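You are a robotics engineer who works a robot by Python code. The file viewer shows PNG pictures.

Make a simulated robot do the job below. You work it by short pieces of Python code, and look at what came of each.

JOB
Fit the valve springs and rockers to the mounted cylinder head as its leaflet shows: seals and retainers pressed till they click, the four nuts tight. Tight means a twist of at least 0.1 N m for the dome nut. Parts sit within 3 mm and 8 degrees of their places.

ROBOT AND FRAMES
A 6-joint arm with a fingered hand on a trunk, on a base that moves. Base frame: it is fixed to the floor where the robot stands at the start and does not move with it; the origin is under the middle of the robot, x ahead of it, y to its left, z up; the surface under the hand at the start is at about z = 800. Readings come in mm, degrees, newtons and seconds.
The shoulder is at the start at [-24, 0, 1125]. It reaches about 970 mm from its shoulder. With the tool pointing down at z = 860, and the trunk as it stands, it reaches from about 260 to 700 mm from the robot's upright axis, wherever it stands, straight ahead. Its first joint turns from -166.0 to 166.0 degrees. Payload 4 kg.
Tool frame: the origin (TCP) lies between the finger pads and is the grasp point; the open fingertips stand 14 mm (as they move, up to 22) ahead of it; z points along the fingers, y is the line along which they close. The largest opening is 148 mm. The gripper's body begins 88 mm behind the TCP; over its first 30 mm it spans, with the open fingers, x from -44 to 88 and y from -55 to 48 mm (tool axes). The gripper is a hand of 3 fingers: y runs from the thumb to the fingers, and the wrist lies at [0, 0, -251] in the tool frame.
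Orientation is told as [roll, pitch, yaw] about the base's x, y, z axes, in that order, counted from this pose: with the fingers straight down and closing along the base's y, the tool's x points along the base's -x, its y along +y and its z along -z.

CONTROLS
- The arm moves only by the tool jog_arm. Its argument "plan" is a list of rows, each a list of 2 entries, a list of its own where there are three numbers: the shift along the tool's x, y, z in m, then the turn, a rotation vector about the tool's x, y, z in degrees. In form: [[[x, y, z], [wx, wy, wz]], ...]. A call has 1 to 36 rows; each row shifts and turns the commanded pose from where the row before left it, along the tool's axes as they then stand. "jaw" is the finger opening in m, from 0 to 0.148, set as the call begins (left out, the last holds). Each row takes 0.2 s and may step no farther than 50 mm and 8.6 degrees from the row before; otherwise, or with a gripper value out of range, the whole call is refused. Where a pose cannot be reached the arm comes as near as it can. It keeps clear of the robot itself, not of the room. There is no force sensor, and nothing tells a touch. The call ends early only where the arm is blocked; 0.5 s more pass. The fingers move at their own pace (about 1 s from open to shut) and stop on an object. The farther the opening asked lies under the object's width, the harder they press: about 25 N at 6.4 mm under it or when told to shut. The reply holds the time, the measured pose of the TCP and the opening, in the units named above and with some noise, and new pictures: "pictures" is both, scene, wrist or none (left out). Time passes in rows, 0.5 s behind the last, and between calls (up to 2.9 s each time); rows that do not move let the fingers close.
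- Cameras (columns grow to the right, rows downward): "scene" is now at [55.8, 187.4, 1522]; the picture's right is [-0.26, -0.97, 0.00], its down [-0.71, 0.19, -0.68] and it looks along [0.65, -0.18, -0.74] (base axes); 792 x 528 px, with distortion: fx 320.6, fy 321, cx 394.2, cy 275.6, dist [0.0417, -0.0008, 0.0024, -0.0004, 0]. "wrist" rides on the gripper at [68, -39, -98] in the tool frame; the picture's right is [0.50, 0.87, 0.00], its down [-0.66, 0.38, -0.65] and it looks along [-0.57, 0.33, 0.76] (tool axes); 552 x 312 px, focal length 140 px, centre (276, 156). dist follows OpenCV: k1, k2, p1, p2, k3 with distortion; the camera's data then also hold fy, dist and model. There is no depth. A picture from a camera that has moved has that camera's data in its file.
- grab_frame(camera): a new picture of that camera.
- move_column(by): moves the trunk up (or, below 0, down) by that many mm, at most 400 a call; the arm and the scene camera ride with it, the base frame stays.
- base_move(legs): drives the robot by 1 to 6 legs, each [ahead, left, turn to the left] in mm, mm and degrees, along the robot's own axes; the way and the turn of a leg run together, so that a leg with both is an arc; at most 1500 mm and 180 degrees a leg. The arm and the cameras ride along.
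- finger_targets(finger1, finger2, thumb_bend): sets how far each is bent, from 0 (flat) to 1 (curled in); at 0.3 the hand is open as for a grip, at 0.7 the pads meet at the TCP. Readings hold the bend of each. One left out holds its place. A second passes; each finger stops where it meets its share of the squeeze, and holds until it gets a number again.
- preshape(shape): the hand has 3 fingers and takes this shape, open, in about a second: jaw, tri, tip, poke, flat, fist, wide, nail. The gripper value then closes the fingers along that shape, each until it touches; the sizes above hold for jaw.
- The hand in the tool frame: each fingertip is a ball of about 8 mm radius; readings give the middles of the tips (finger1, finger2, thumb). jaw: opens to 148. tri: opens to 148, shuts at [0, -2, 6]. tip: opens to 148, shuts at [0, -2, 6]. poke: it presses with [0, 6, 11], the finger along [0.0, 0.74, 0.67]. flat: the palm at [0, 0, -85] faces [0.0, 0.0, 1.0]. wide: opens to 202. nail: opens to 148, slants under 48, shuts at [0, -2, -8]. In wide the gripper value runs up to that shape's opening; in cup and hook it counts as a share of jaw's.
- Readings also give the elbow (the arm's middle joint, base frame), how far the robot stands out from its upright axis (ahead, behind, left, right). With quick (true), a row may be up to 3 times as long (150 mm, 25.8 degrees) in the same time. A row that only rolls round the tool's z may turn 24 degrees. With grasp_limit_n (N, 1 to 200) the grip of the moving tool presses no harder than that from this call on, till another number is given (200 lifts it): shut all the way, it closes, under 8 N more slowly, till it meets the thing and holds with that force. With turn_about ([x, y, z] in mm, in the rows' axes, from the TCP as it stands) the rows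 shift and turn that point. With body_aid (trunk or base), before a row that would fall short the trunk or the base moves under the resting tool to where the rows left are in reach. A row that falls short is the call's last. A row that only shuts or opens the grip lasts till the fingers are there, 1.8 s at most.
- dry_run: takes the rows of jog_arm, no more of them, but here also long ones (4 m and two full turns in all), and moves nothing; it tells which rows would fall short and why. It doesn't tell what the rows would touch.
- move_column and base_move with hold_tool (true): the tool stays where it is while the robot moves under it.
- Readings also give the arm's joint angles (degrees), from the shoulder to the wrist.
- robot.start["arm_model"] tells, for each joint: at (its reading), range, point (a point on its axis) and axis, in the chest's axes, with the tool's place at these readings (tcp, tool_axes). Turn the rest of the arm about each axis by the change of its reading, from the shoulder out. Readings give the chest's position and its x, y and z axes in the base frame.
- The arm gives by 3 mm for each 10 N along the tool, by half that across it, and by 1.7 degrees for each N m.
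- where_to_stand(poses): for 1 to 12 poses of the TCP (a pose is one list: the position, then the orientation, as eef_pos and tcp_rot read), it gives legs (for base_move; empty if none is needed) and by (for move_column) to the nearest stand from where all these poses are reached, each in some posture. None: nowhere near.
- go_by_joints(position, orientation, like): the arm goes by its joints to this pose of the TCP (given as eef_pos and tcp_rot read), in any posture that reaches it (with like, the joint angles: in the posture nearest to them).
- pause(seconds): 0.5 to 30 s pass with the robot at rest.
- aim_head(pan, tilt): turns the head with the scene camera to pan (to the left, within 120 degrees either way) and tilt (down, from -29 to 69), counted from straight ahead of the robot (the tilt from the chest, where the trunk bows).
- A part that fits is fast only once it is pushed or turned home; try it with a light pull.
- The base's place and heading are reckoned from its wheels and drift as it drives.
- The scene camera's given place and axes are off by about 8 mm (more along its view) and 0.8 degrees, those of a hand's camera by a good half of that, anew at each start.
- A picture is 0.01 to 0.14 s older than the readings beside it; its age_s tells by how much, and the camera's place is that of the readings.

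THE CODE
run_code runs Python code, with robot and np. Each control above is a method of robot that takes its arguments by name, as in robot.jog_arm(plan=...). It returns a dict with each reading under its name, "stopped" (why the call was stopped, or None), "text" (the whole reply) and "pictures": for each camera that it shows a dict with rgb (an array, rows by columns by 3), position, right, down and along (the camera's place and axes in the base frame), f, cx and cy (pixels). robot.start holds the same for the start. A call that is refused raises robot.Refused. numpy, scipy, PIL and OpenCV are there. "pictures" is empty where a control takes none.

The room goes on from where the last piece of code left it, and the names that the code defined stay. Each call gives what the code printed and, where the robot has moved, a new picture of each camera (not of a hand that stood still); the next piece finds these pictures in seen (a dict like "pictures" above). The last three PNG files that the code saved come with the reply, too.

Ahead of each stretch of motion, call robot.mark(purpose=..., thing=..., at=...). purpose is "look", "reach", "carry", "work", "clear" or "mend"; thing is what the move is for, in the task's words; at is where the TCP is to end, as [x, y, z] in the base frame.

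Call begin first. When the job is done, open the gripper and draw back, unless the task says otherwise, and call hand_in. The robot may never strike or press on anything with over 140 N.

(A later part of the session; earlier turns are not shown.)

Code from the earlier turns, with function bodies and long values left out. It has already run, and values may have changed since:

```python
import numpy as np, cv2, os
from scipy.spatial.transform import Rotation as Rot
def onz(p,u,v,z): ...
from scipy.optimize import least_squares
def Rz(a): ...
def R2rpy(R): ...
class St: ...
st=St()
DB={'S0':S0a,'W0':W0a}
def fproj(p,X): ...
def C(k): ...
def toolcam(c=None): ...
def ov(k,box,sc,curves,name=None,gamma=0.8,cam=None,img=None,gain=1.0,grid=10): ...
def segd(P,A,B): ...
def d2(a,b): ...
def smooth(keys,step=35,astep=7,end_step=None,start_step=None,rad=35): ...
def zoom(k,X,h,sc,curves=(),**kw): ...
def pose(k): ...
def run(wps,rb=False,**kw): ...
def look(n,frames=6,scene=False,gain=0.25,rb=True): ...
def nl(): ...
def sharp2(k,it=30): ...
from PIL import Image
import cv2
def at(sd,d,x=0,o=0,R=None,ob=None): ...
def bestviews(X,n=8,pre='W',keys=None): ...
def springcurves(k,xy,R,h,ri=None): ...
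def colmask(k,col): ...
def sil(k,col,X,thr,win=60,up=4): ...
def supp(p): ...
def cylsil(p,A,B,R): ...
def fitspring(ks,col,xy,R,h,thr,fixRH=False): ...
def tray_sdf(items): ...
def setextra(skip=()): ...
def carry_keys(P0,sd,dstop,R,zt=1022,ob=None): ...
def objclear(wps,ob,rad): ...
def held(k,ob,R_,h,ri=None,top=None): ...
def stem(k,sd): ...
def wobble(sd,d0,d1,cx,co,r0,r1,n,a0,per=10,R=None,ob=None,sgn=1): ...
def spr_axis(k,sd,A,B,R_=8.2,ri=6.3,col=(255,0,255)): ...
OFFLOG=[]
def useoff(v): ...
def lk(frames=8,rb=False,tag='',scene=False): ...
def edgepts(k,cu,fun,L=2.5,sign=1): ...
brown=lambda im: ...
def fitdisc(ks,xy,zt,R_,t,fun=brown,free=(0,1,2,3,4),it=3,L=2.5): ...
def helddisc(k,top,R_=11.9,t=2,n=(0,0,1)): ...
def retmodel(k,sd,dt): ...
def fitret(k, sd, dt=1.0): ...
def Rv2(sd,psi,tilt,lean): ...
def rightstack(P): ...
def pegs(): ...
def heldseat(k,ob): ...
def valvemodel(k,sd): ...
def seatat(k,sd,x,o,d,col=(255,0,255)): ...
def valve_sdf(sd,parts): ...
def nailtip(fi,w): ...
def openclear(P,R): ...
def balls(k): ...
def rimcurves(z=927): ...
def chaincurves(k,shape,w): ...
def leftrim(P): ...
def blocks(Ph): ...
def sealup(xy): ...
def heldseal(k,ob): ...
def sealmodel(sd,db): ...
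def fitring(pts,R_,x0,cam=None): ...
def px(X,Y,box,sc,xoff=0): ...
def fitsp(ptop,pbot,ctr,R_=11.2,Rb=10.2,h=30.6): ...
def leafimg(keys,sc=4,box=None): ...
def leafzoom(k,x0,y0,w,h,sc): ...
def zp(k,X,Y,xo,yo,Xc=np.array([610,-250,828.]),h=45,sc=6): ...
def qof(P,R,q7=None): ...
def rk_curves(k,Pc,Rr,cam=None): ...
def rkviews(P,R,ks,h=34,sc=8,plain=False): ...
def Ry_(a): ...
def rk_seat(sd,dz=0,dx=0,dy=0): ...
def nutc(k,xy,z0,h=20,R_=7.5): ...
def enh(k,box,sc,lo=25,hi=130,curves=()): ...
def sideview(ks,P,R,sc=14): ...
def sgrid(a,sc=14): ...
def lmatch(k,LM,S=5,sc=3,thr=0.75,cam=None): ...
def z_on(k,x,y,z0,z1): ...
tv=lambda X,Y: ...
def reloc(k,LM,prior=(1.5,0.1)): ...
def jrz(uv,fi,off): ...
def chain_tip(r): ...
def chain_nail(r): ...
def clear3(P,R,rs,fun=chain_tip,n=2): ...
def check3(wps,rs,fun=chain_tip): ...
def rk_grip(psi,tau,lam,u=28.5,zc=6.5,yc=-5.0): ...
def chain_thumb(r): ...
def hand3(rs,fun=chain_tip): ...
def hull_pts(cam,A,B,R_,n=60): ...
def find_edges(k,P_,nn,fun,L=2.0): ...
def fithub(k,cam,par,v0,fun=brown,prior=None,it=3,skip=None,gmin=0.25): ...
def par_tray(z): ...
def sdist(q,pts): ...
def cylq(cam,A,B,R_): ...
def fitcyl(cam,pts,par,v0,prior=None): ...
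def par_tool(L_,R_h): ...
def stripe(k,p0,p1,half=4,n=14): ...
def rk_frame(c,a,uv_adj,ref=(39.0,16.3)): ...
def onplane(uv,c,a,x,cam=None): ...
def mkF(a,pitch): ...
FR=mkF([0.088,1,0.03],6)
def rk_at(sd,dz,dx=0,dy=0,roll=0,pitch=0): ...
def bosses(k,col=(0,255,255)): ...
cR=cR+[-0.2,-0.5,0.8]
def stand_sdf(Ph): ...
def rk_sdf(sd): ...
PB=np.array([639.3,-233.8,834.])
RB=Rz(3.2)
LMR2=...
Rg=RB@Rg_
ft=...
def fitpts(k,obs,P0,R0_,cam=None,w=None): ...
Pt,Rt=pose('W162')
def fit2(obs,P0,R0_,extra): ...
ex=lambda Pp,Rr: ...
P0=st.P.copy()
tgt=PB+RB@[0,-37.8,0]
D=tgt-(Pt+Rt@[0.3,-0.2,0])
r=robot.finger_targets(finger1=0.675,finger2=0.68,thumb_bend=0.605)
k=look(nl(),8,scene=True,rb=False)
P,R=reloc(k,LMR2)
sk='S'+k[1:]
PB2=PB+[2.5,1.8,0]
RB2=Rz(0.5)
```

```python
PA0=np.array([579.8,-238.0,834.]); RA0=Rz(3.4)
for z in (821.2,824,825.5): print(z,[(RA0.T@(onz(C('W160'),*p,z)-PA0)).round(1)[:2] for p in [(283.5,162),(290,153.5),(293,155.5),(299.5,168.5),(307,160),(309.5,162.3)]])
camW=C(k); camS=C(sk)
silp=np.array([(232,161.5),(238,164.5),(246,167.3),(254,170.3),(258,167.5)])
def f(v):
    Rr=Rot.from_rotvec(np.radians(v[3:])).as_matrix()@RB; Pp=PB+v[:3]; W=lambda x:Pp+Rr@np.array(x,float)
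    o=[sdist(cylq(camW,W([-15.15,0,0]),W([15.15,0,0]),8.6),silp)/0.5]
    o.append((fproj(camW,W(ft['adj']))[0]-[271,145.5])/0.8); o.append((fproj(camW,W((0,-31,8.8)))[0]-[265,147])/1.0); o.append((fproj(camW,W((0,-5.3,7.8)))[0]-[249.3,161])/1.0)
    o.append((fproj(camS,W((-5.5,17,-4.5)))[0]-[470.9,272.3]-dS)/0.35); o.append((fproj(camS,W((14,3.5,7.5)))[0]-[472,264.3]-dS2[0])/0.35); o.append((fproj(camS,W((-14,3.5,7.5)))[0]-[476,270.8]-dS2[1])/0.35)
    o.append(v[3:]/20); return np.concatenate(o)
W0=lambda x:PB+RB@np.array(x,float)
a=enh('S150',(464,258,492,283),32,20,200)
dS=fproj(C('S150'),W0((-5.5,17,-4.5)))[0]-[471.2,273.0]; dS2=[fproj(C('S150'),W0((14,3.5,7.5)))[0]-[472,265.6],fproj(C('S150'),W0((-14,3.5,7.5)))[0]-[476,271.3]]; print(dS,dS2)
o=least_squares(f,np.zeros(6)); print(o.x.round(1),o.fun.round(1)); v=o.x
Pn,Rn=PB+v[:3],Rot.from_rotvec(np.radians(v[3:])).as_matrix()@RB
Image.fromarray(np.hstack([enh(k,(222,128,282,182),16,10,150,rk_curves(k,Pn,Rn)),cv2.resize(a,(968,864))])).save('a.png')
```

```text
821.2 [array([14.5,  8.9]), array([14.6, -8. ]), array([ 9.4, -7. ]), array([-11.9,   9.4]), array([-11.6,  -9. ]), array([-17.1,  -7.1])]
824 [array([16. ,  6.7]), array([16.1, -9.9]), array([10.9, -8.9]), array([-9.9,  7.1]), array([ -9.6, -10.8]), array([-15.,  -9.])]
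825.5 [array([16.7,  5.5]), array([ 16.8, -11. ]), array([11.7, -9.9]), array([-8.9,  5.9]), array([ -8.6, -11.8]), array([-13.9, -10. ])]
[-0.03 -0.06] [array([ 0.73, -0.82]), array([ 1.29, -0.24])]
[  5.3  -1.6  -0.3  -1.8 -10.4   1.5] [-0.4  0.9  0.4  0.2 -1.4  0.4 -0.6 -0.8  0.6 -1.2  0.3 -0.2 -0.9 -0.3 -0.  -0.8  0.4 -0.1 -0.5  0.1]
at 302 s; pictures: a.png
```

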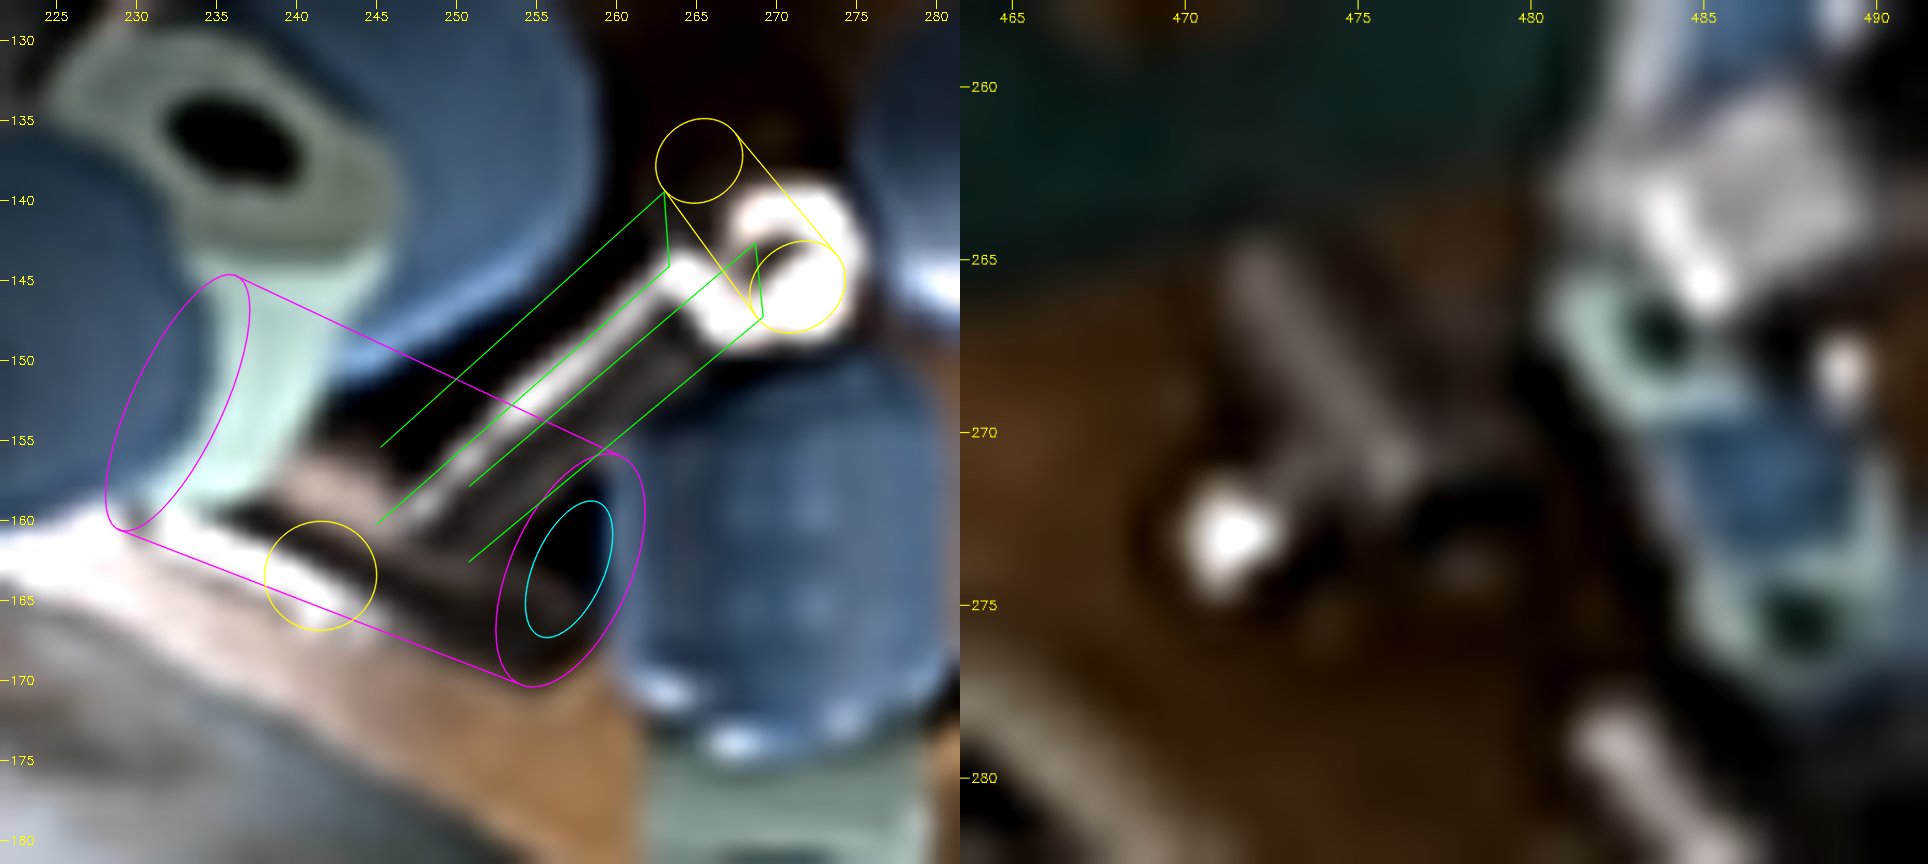

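```python
def rk_dist(X,Pc,Rr):
    Q=(np.atleast_2d(X)-Pc)@Rr
    hub=d2(np.hypot(Q[:,1],Q[:,2])-8.6,abs(Q[:,0])-15.15); arm=d2(d2(abs(Q[:,0])-3.4,abs(Q[:,2]-5.5)-3.2),abs(Q[:,1]+20)-14)
    adj=segd(Q,np.array([0,-36.3,4.]),np.array([0,-38.6,9.]))-4.6
    return np.c_[hub,arm,adj]
tips=np.array(st.last['fingertips']); useoff(OFFLOG[-1][3]*np.array([0.7,1,0.8]))
print('now',(rk_dist(P+tips@R.T,Pn,Rn)-8).round(1))
Pg_,Rg_=rk_grip(90,0,0,27.0,6.5,-7.8); Pg=Pn+Rn@Pg_; Rg=Rn@Rg_; print(Pg,R2rpy(Rg),st.P)
mid=Pn+Rn@np.array([-6.5,-35,12.5])
wps=smooth([(mid,None),(Pg,Rg)],3.5,4.5,rad=3)
for p,R_,_ in wps: print((rk_dist(p+tips@R_.T,Pn,Rn).min(1)-8).round(1),clear3(p,R_,(13,10,21.3),n=1))
```

```text
now [[31.5  6.2 -0.7]
 [12.5 -1.7  1.5]
 [14.3  5.5  5.3]]
[ 636.87 -262.63  845.55] [-10.31   2.5   94.51] [ 641.61 -270.24  845.97]
[1.8 1.4 2.1] [(5.4, 'rtray', 'f0l2')]
[1.6 1.6 2.2] [(4.7, 'rtray', 'f0l2')]
[1.5 1.4 2.2] [(4.9, 'rtray', 'f0l2')]
[1.9 1.2 2.1] [(5.3, 'rtray', 'f0l2')]
at 302 s; pictures: none, as the robot has not moved
```

```python
robot.mark(purpose='reach',thing='rocker',at=[float(v) for v in Pg])
r=run(wps)
k=look(nl(),8,scene=True,rb=False); P,R=reloc(k,LMR2); print('TCP in rocker',Rn.T@(P-Pn),'want',Pg_); sk='S'+k[1:]
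Image.fromarray(np.hstack([enh(k,(228,122,298,185),13,10,190,rk_curves(k,Pn,Rn)+balls(k)),enh(k,(228,122,298,185),13,10,190)])).save('a.png')
```

```text
t 303.3 pos [639.0, -264.8, 846.7] rot [-10.5, 2.8, 94.3] w 21.1 stop None | err [ 2.13 -2.17  1.15] aerr [-0.29 -0.22 -0.2 ] | q [22.5, 58.1, 0.0, 57.8, 6.9, 46.6, 148.9]
  tips [[11.6, 6.7, 5.4], [-10.7, 5.9, 5.5], [-0.3, -26.4, 6.0]] [0.67, 0.68, 0.6]
  loc W166 [ 0.11 -0.74 -0.29 -0.02 -0.01  0.02] n {'table': 5} med 0.29 sd [0.89 0.48 0.6 ]
  true [ 639.02 -263.52  846.62] true-cmd [ 2.14 -0.9   1.07] [-0.4  -0.17 -0.02]
  loc W166 [-0.86 -1.62 -0.14 -0.01 -0.09 -0.09] n {'table': 5, 'x': 6} med 0.35 sd [0.34 0.3  0.4 ]
  true [ 638.31 -264.36  846.74] true-cmd [ 1.43 -1.74  1.19] raw [ 4.07 -3.12  3.77]
TCP in rocker [ -6.33 -28.89  13.16] want [ -7.8 -27.   12.3]
at 303 s; pictures: scene, wrist, a.png
```

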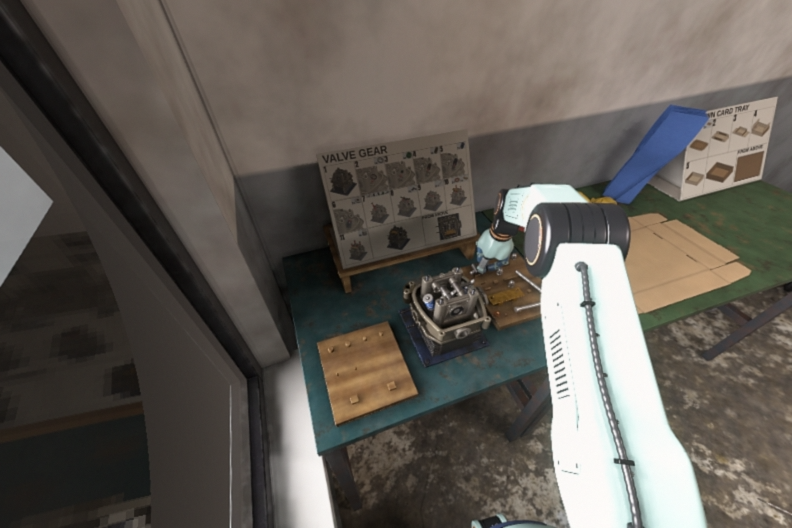

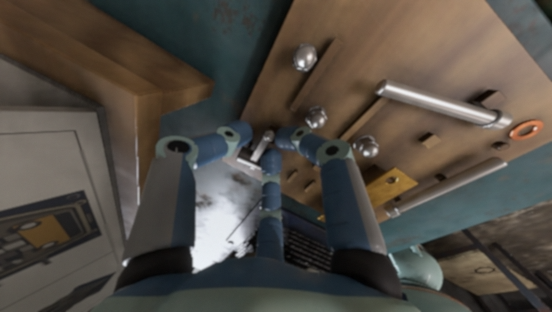

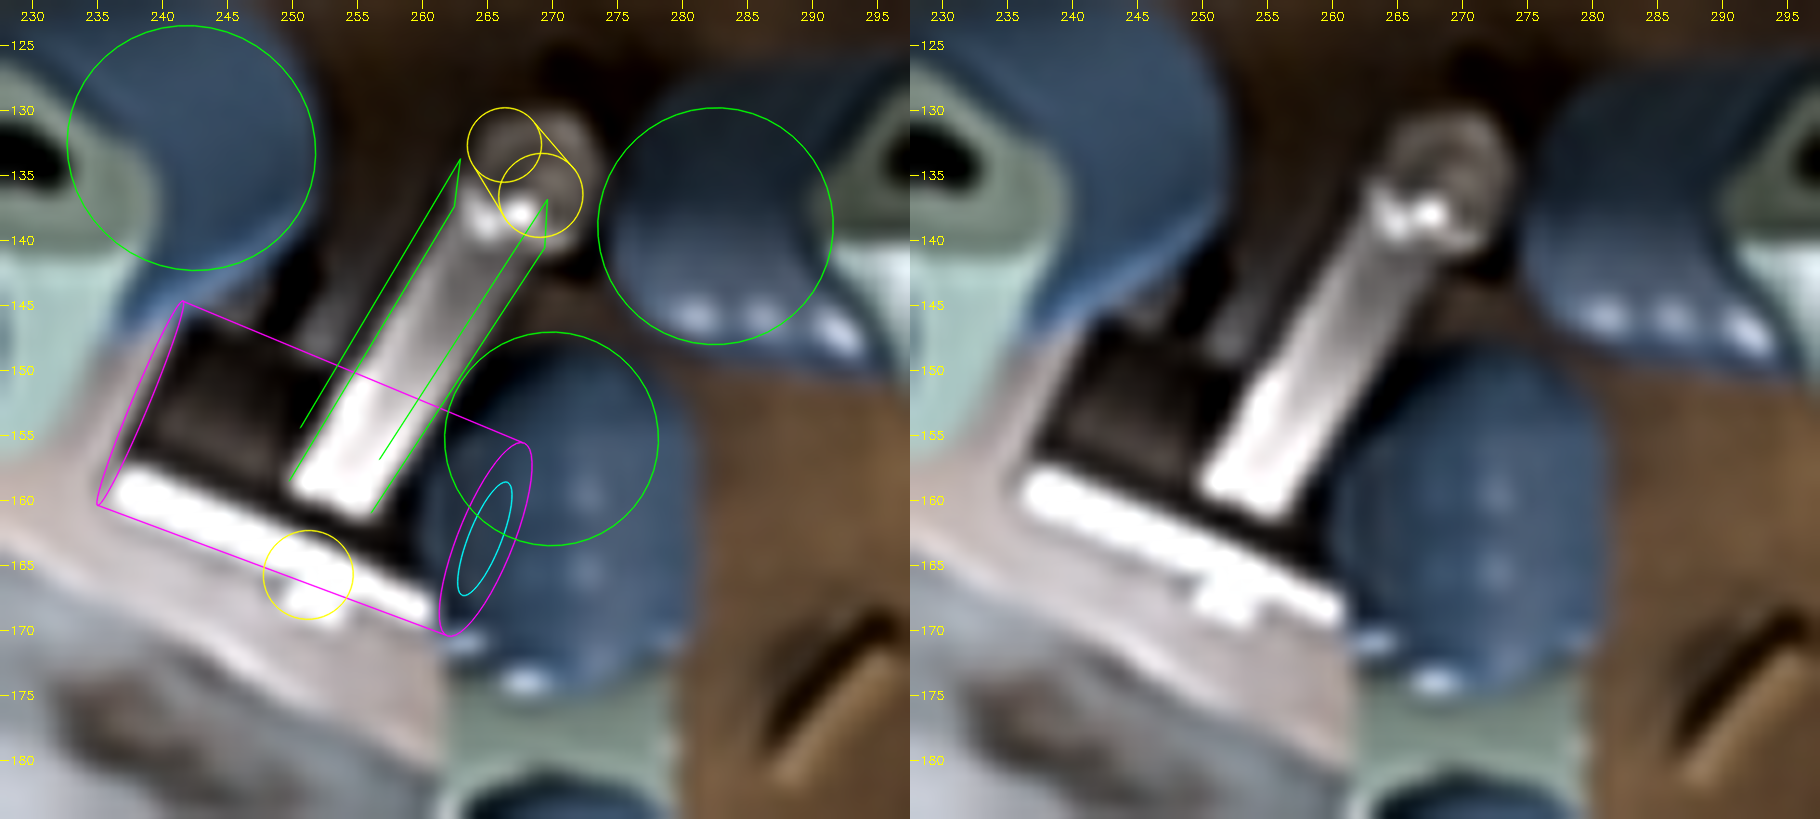

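```python
r=run([(st.P+Rn@[-0.4,2.4,-0.9],Rg,50)])
r=robot.finger_targets(thumb_bend=0.645); st.last=r; print(r['fingertips'],r['bend'])
k=look(nl(),6,rb=False); P,R=reloc(k,LMR2); print('TCP in rocker',Rn.T@(P-Pn))
Image.fromarray(np.hstack([enh(k,(228,122,298,185),13,10,190,rk_curves(k,Pn,Rn)+balls(k)),enh(k,(228,122,298,185),13,10,190)])).save('a.png')
```

```text
t 304.0 pos [635.8, -262.2, 843.5] rot [-10.4, 2.8, 94.6] w 21.1 stop None | err [-0.66 -1.9  -0.98] aerr [-0.29 -0.12  0.09] | q [22.4, 58.1, 0.0, 58.4, 6.9, 46.2, 149.0]
  tips [[11.6, 6.7, 5.4], [-10.5, 5.8, 7.1], [-0.3, -26.4, 6.0]] [0.67, 0.68, 0.6]
[[10.8, 6.4, 5.6], [-10.9, 5.7, 5.8], [0.2, -18.9, 5.6]] [0.67, 0.68, 0.64]
  loc W167 [ 0.07  0.29 -0.04  0.   -0.   -0.01] n {'table': 5} med 0.31 sd [0.89 0.48 0.6 ]
  true [ 637.14 -261.07  844.25] true-cmd [ 0.69 -0.78 -0.24] [-0.34 -0.12 -0.07]
  loc W167 [-0.11 -0.4   0.71 -0.05 -0.08 -0.1 ] n {'table': 5, 'x': 5} med 0.29 sd [0.35 0.3  0.4 ]
  true [ 637.22 -261.82  844.91] true-cmd [ 0.76 -1.53  0.43] raw [ 3.4  -2.91  3.  ]
TCP in rocker [ -7.51 -26.2   11.64]
at 305 s; pictures: scene, wrist, a.png
```

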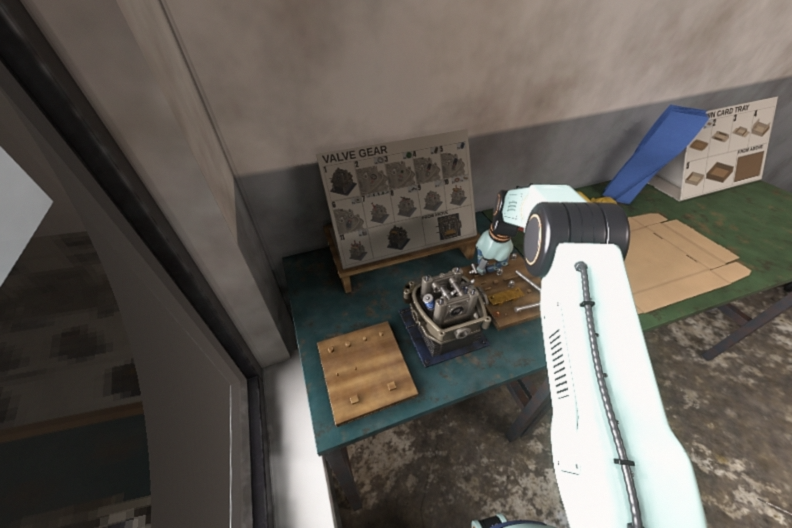

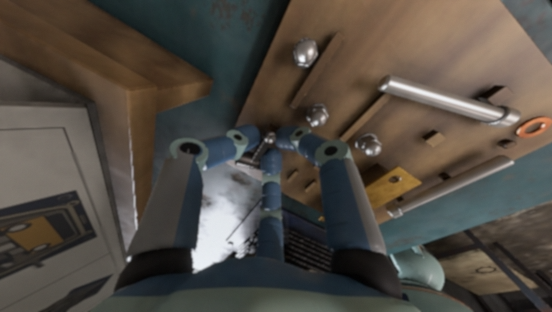

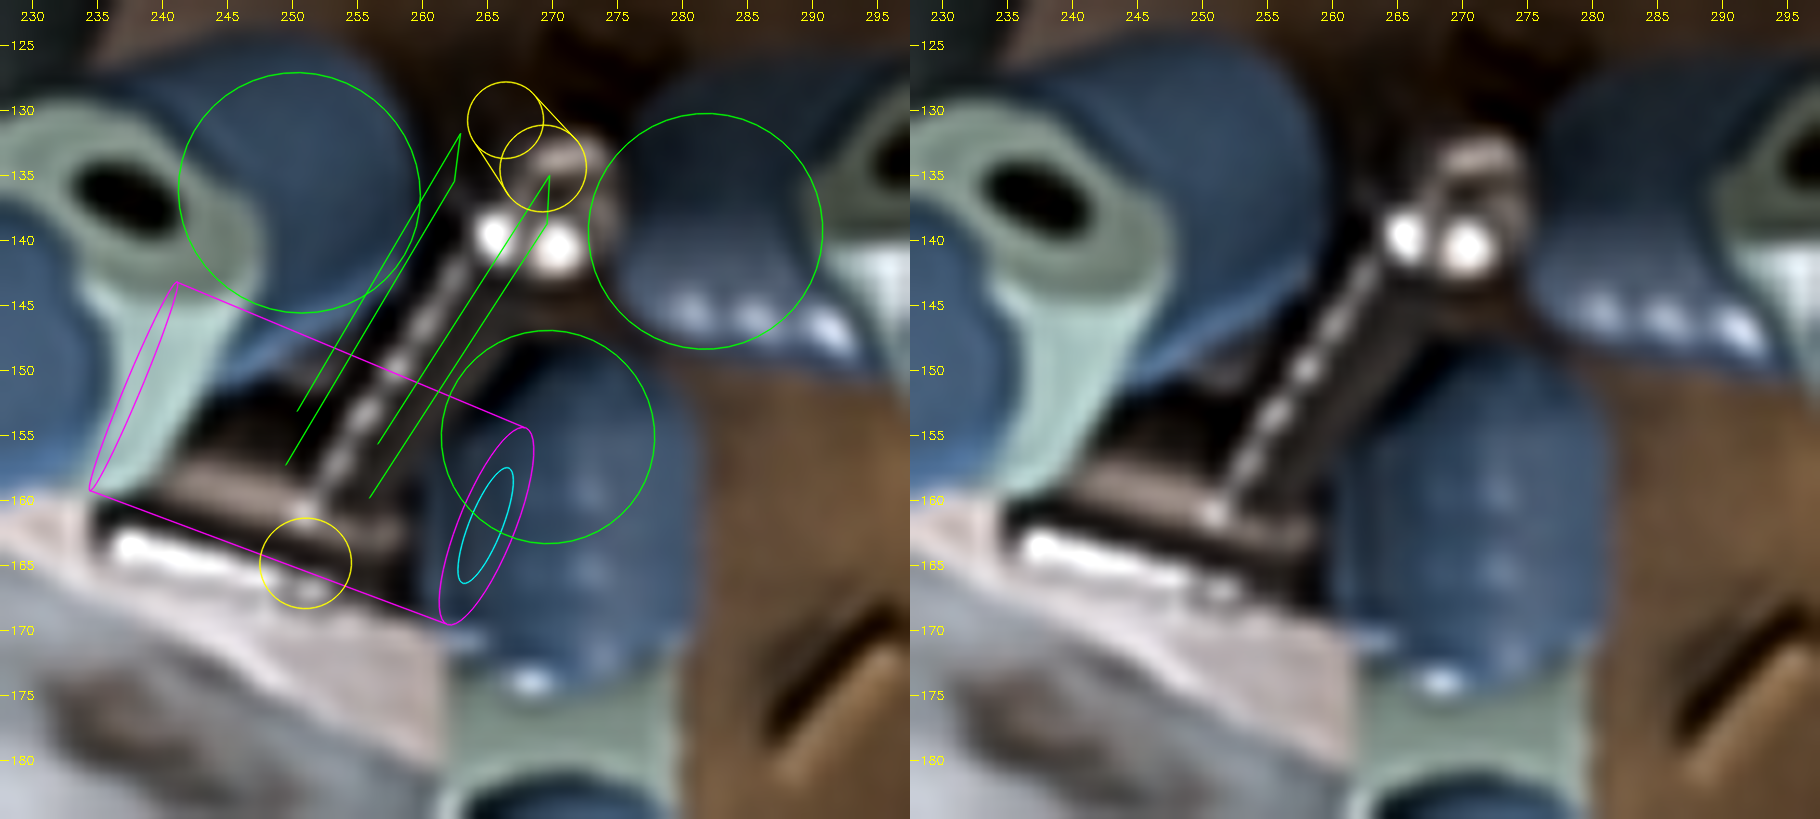

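```python
import inspect
print(st.P, R2rpy(st.R), st.off)
print(Pn, Rn)
print(cR, FR)
print(ft)
```

```text
[ 636.46 -260.3   844.48] [-10.31   2.5   94.51] [ 2.64 -1.38  2.57]
[ 644.63 -235.42  833.67] [[ 0.98 -0.08 -0.18]
 [ 0.09  1.    0.03]
 [ 0.18 -0.04  0.98]]
[28.3 -7.7 18.7] [[ 0.09  0.99  0.11]
 [ 1.   -0.09  0.02]
 [ 0.03  0.1  -0.99]]
{'junc': (0, -5.3, 8.2), 'end': (0, -30.5, 9.0), 'adj': (0, -40.3, 13.0), 's0': (14.5, 1.5, 8.5), 's1': (-14.5, 1.5, 8.5), 'pad': (-5.5, 17, -3)}
at 305 s; pictures: none, as the robot has not moved
```

```python
robot.mark(purpose="reach", thing="rocker", at=[float(x) for x in st.P])
r=run([(st.P,Rg,50)],hold=2,jaw=0.0,grasp_limit_n=6)
k=look(nl(),8,scene=True,rb=False); reloc(k,LMR2)
print(k, r['fingertips'], r.get('opening'))
Image.fromarray(enh(k,(150,60,420,260),4)).save('a.png') if False else None
im=DB[k]['rgb'] if isinstance(DB[k],dict) and 'rgb' in DB[k] else None
print(type(DB[k]), DB[k].keys() if isinstance(DB[k],dict) else '')
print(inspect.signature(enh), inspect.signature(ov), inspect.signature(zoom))
```

```text
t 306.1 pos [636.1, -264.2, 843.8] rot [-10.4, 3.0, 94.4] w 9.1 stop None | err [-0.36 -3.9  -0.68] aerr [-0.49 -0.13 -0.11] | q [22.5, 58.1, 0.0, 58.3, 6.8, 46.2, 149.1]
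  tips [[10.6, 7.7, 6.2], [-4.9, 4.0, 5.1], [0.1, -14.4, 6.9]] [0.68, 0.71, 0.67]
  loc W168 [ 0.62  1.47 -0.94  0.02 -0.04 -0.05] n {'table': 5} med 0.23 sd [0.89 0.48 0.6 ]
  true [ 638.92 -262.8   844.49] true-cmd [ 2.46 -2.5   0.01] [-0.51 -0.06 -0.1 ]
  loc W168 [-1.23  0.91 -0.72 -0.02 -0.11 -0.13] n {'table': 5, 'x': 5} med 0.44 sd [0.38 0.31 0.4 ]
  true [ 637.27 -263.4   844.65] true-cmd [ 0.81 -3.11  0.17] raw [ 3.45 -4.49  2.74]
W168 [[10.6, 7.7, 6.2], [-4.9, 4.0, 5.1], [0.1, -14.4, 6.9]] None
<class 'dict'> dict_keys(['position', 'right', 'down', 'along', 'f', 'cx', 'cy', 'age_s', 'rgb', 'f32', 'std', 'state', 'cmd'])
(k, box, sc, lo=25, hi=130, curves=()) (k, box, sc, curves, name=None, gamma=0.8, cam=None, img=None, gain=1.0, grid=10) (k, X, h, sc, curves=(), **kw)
at 306 s; pictures: scene, wrist
```

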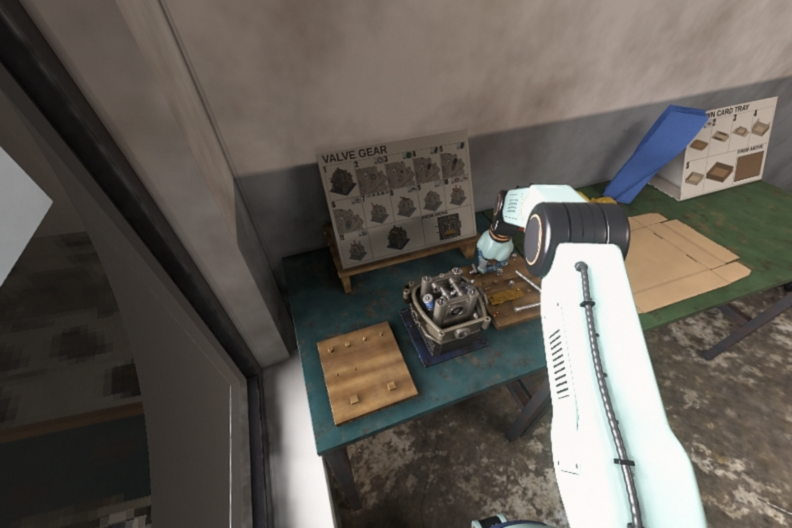

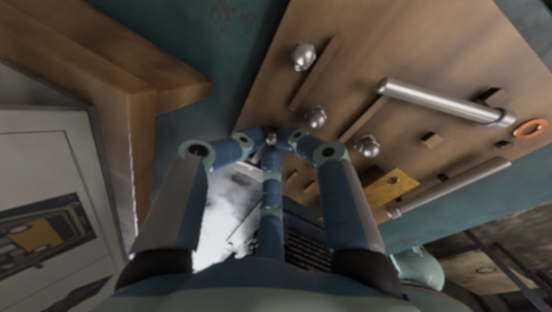

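```python
def big(k,box,sc,lo=10,hi=170):
    im=DB[k]['f32'][box[1]:box[3],box[0]:box[2]]
    im=np.clip((im-lo)/(hi-lo),0,1)**0.8*255
    return cv2.resize(im.astype(np.uint8),None,fx=sc,fy=sc,interpolation=cv2.INTER_CUBIC)
a=big('W167',(225,105,325,195),8); b=big('W168',(225,105,325,195),8)
Image.fromarray(np.hstack([a,b])).save('a.png')
print(DB['W168']['f32'].max())
```

```text
245.25
at 306 s; pictures: a.png
```

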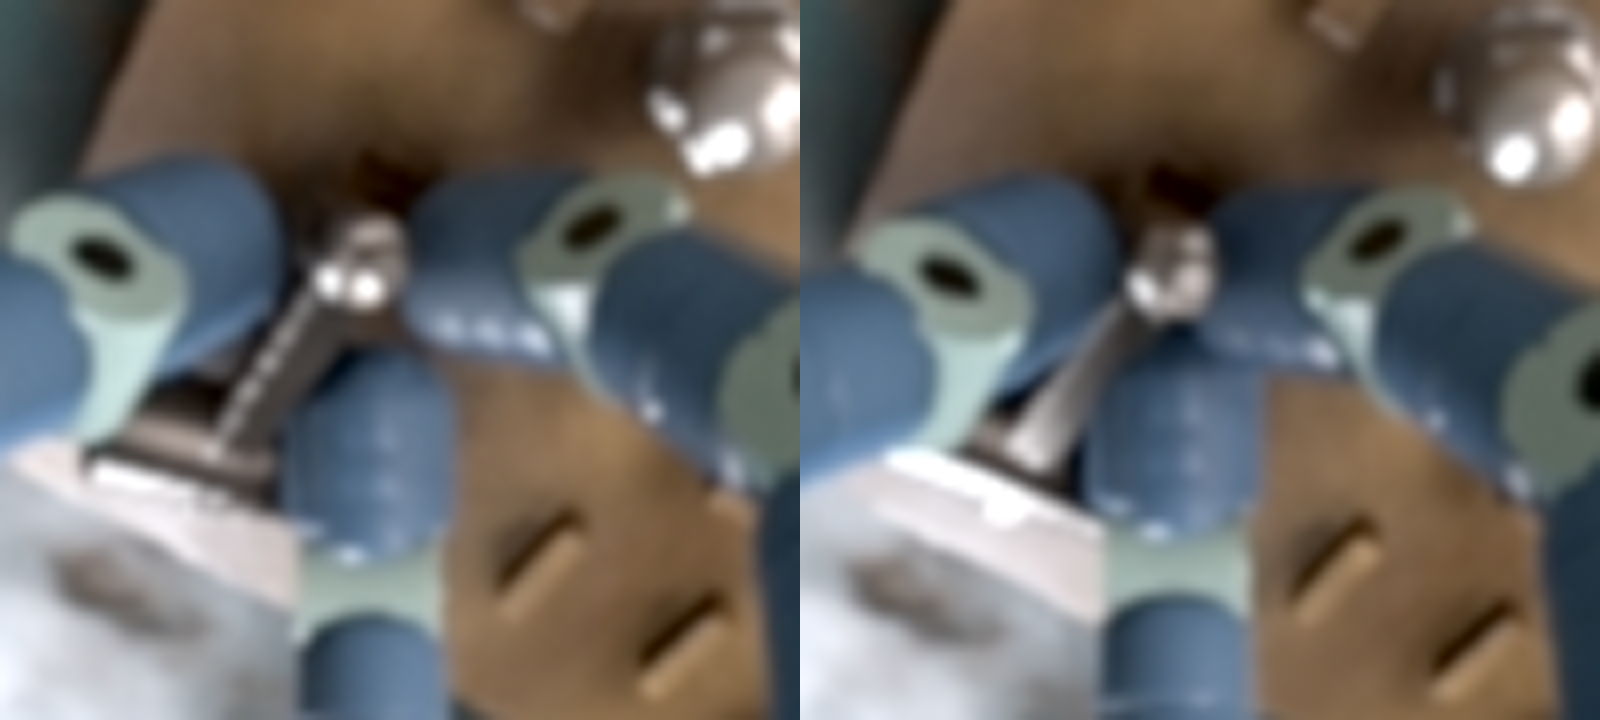

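```python
r=run([(st.P,Rg,50)],hold=1,jaw=0.0,grasp_limit_n=16)
P0=st.P.copy()
robot.mark(purpose="carry", thing="rocker", at=[float(x) for x in P0+[0,0,18]])
r=run([(P0+[0,0,4],Rg,50),(P0+[0,0,10],Rg,50),(P0+[0,0,18],Rg,50)])
k=look(nl(),8,scene=True,rb=False); reloc(k,LMR2)
a=big('W168',(225,105,325,195),8); b=big(k,(225,105,325,195),8)
Image.fromarray(np.hstack([a,b])).save('a.png')
```

```text
t 306.7 pos [635.9, -264.0, 843.8] rot [-10.4, 2.9, 94.4] w 9.2 stop None | err [-0.56 -3.7  -0.68] aerr [-0.39 -0.13 -0.11] | q [22.5, 58.1, 0.0, 58.3, 6.7, 46.2, 149.1]
  tips [[9.0, 5.9, 6.9], [-3.6, 3.6, 4.1], [0.3, -13.4, 5.6]] [0.68, 0.71, 0.66]
t 307.8 pos [634.6, -261.7, 863.1] rot [-10.4, 2.8, 94.5] w 8.1 stop None | err [-1.86 -1.4   0.62] aerr [-0.29 -0.12 -0.01] | q [22.5, 56.0, 0.0, 59.3, 6.8, 47.3, 149.0]
  tips [[6.5, 5.3, 4.2], [-3.3, 3.1, 3.4], [0.0, -14.2, 6.3]] [0.7, 0.72, 0.66]
  loc W169 [ 0.14  0.34 -1.12  0.01 -0.04  0.01] n {'table': 9, 'leaf': 1} med 0.22 sd [0.41 0.41 0.21]
  true [ 635.42 -260.16  862.38] true-cmd [-1.04  0.13 -0.1 ] [-0.23 -0.13  0.04]
  loc W169 [-1.35 -1.87 -0.6  -0.03 -0.12 -0.14] n {'table': 10, 'x': 6, 'leaf': 1} med 1.32 sd [0.37 0.35 0.24]
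  true [ 634.23 -262.38  862.84] true-cmd [-2.23 -2.08  0.35] raw [ 0.41 -3.46  2.93]
at 308 s; pictures: scene, wrist, a.png
```

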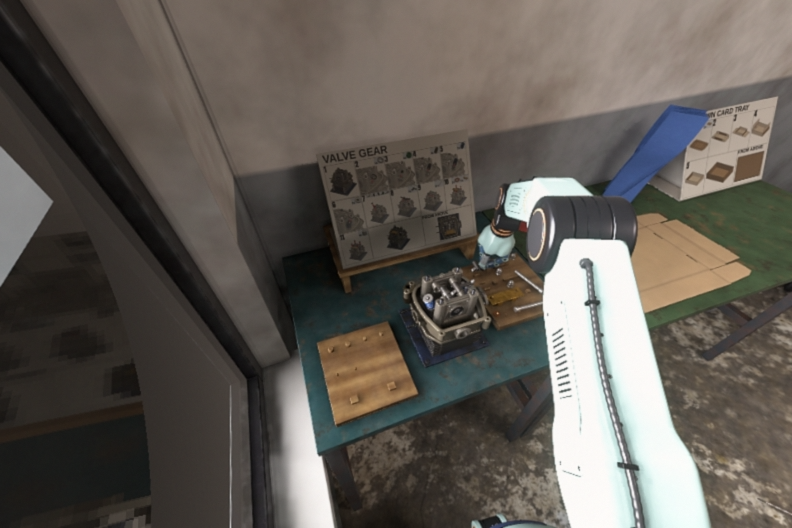

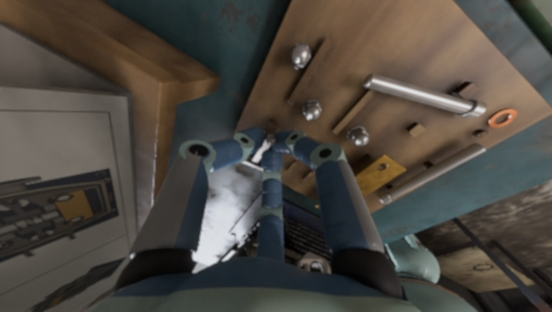

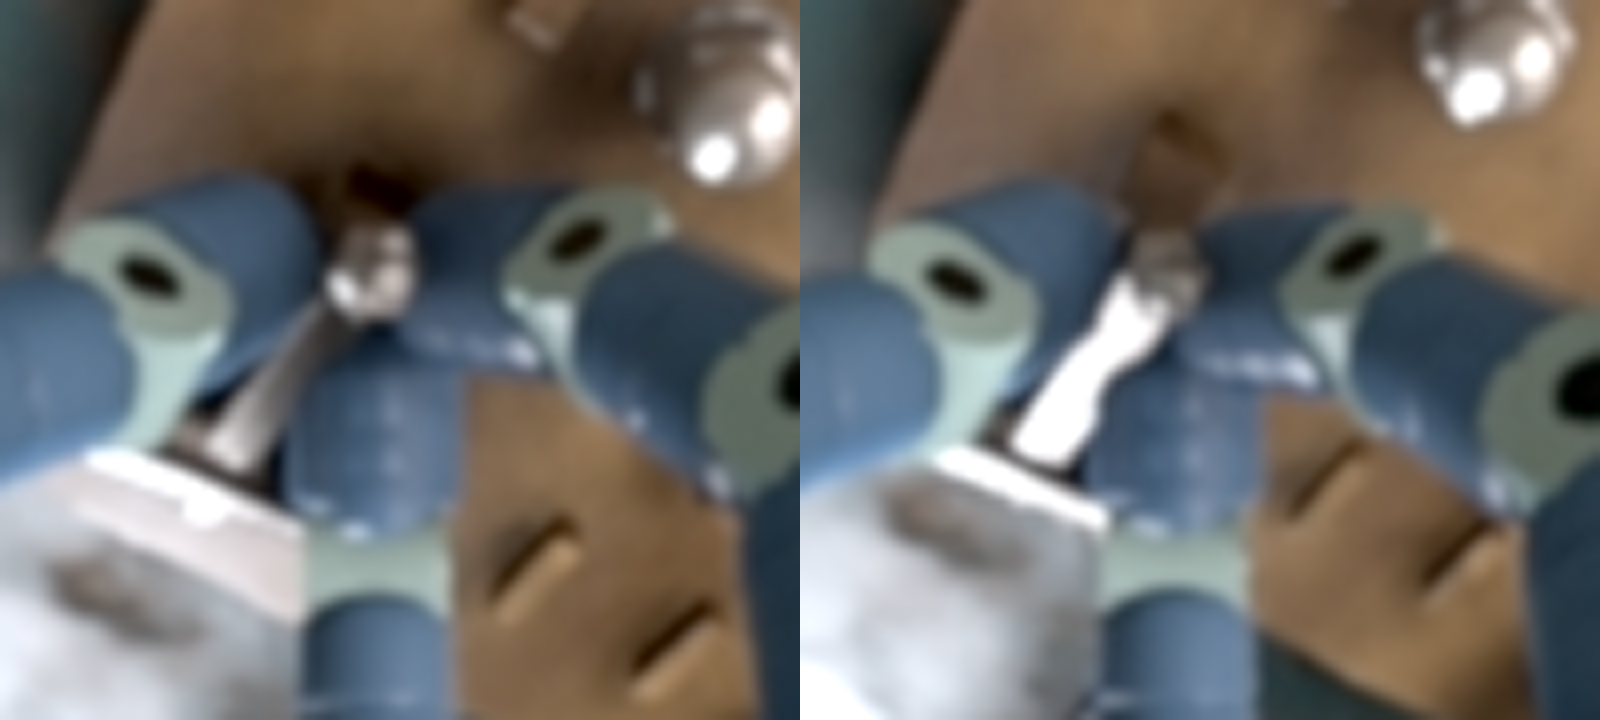

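```python
def ovr(k,c,F,box=(225,110,315,195),sc=9,lo=10,hi=255):
    im=DB[k]['f32'][box[1]:box[3],box[0]:box[2]]
    im=np.clip((im-lo)/(hi-lo),0,1)**0.8*255
    im=cv2.resize(im.astype(np.uint8),None,fx=sc,fy=sc,interpolation=cv2.INTER_CUBIC).copy()
    cam=toolcam()
    if c is not None:
        for cu in rk_curves(k,c,F,cam=cam):
            if isinstance(cu,tuple): pts,col=cu
            else: pts,col=cu,(255,0,0)
            uv=fproj(cam,np.array(pts)); q=((uv-[box[0],box[1]]+0.5)*sc).astype(np.int32)
            cv2.polylines(im,[q],False,col,1,cv2.LINE_AA)
    for x in range((box[0]+9)//10*10,box[2],10):
        cv2.putText(im,str(x),(int((x-box[0]+.5)*sc),12),0,0.4,(255,255,0)); cv2.line(im,(int((x-box[0]+.5)*sc),0),(int((x-box[0]+.5)*sc),8),(255,255,0))
    for y in range((box[1]+9)//10*10,box[3],10):
        cv2.putText(im,str(y),(0,int((y-box[1]+.5)*sc)),0,0.4,(255,255,0)); cv2.line(im,(0,int((y-box[1]+.5)*sc)),(8,int((y-box[1]+.5)*sc)),(255,255,0))
    return im
cR_R,FR_R=cR.copy(),FR.copy()
Image.fromarray(np.hstack([ovr('W154',cR,FR),ovr('W169',cR,FR)])).save('a.png')
Image.fromarray(np.hstack([ovr('W156',cR,FR),ovr('W169',None,FR)])).save('b.png')
```

```text
at 308 s; pictures: a.png, b.png
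```

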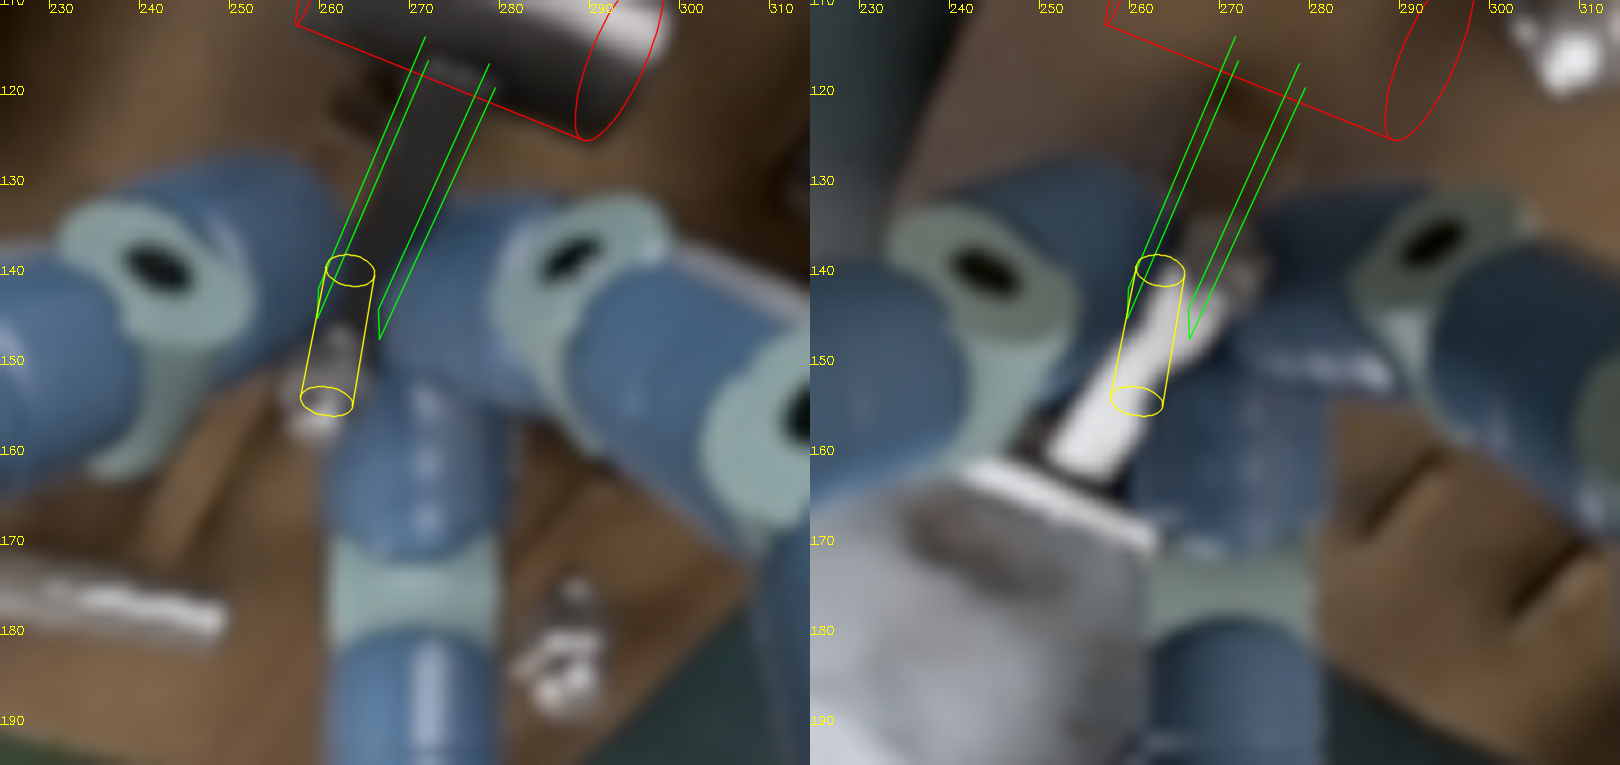

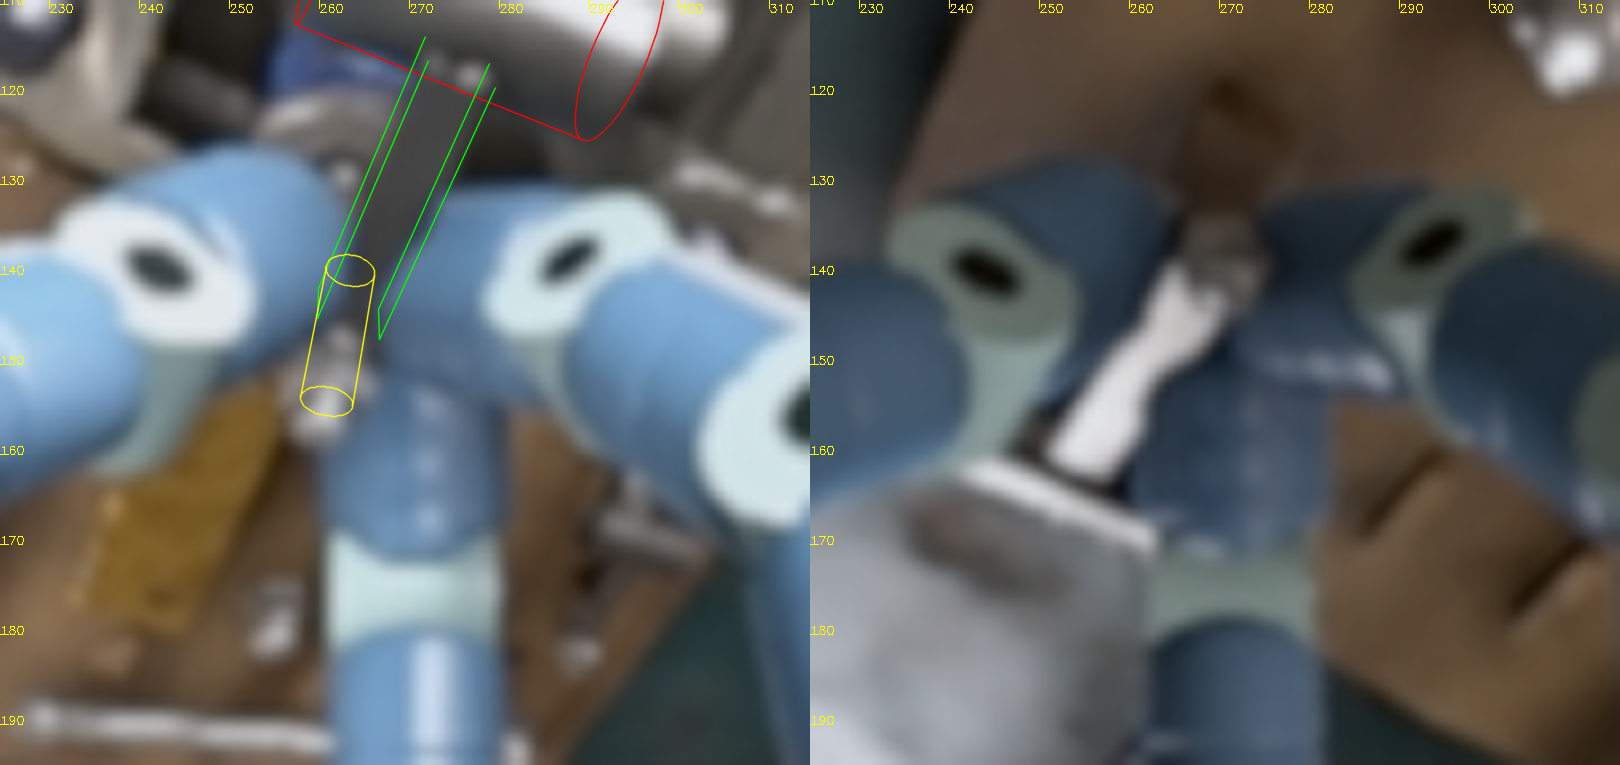

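```python
P,R=pose('W167'); c0=R.T@(Pn-P); F0=R.T@Rn
print(c0,F0)
cam=toolcam()
obs={'adj':(270.3,138.5),'junc':(253.8,162.5),'end':(265.5,144.5)}
c1,F1=fitpts('W169',obs,c0,F0,cam=cam)
print(c1,F1)
box=(200,110,310,215)
Image.fromarray(np.hstack([ovr('W169',c0,F0,box,7),ovr('W169',c1,F1,box,7)])).save('a.png')
Image.fromarray(np.hstack([ovr('W168',None,F0,box,7),ovr('W169',None,F1,box,7)])).save('b.png')
print([k for k in DB if k.startswith('S')][-4:])
```

```text
[-26.3   -7.43  11.47] [[-0.   -1.    0.01]
 [-1.    0.   -0.  ]
 [ 0.   -0.01 -1.  ]]
W169 [-1.8  2.5 -2.6 -2.  -0.1 -0. ] [ 0.1  0.1  0.  -0.1 -0.1 -0.1]
[-28.13  -4.95   8.84] [[-0.   -1.    0.01]
 [-1.    0.   -0.04]
 [ 0.04 -0.01 -1.  ]]
['S165', 'S166', 'S168', 'S169']
at 308 s; pictures: a.png, b.png
```

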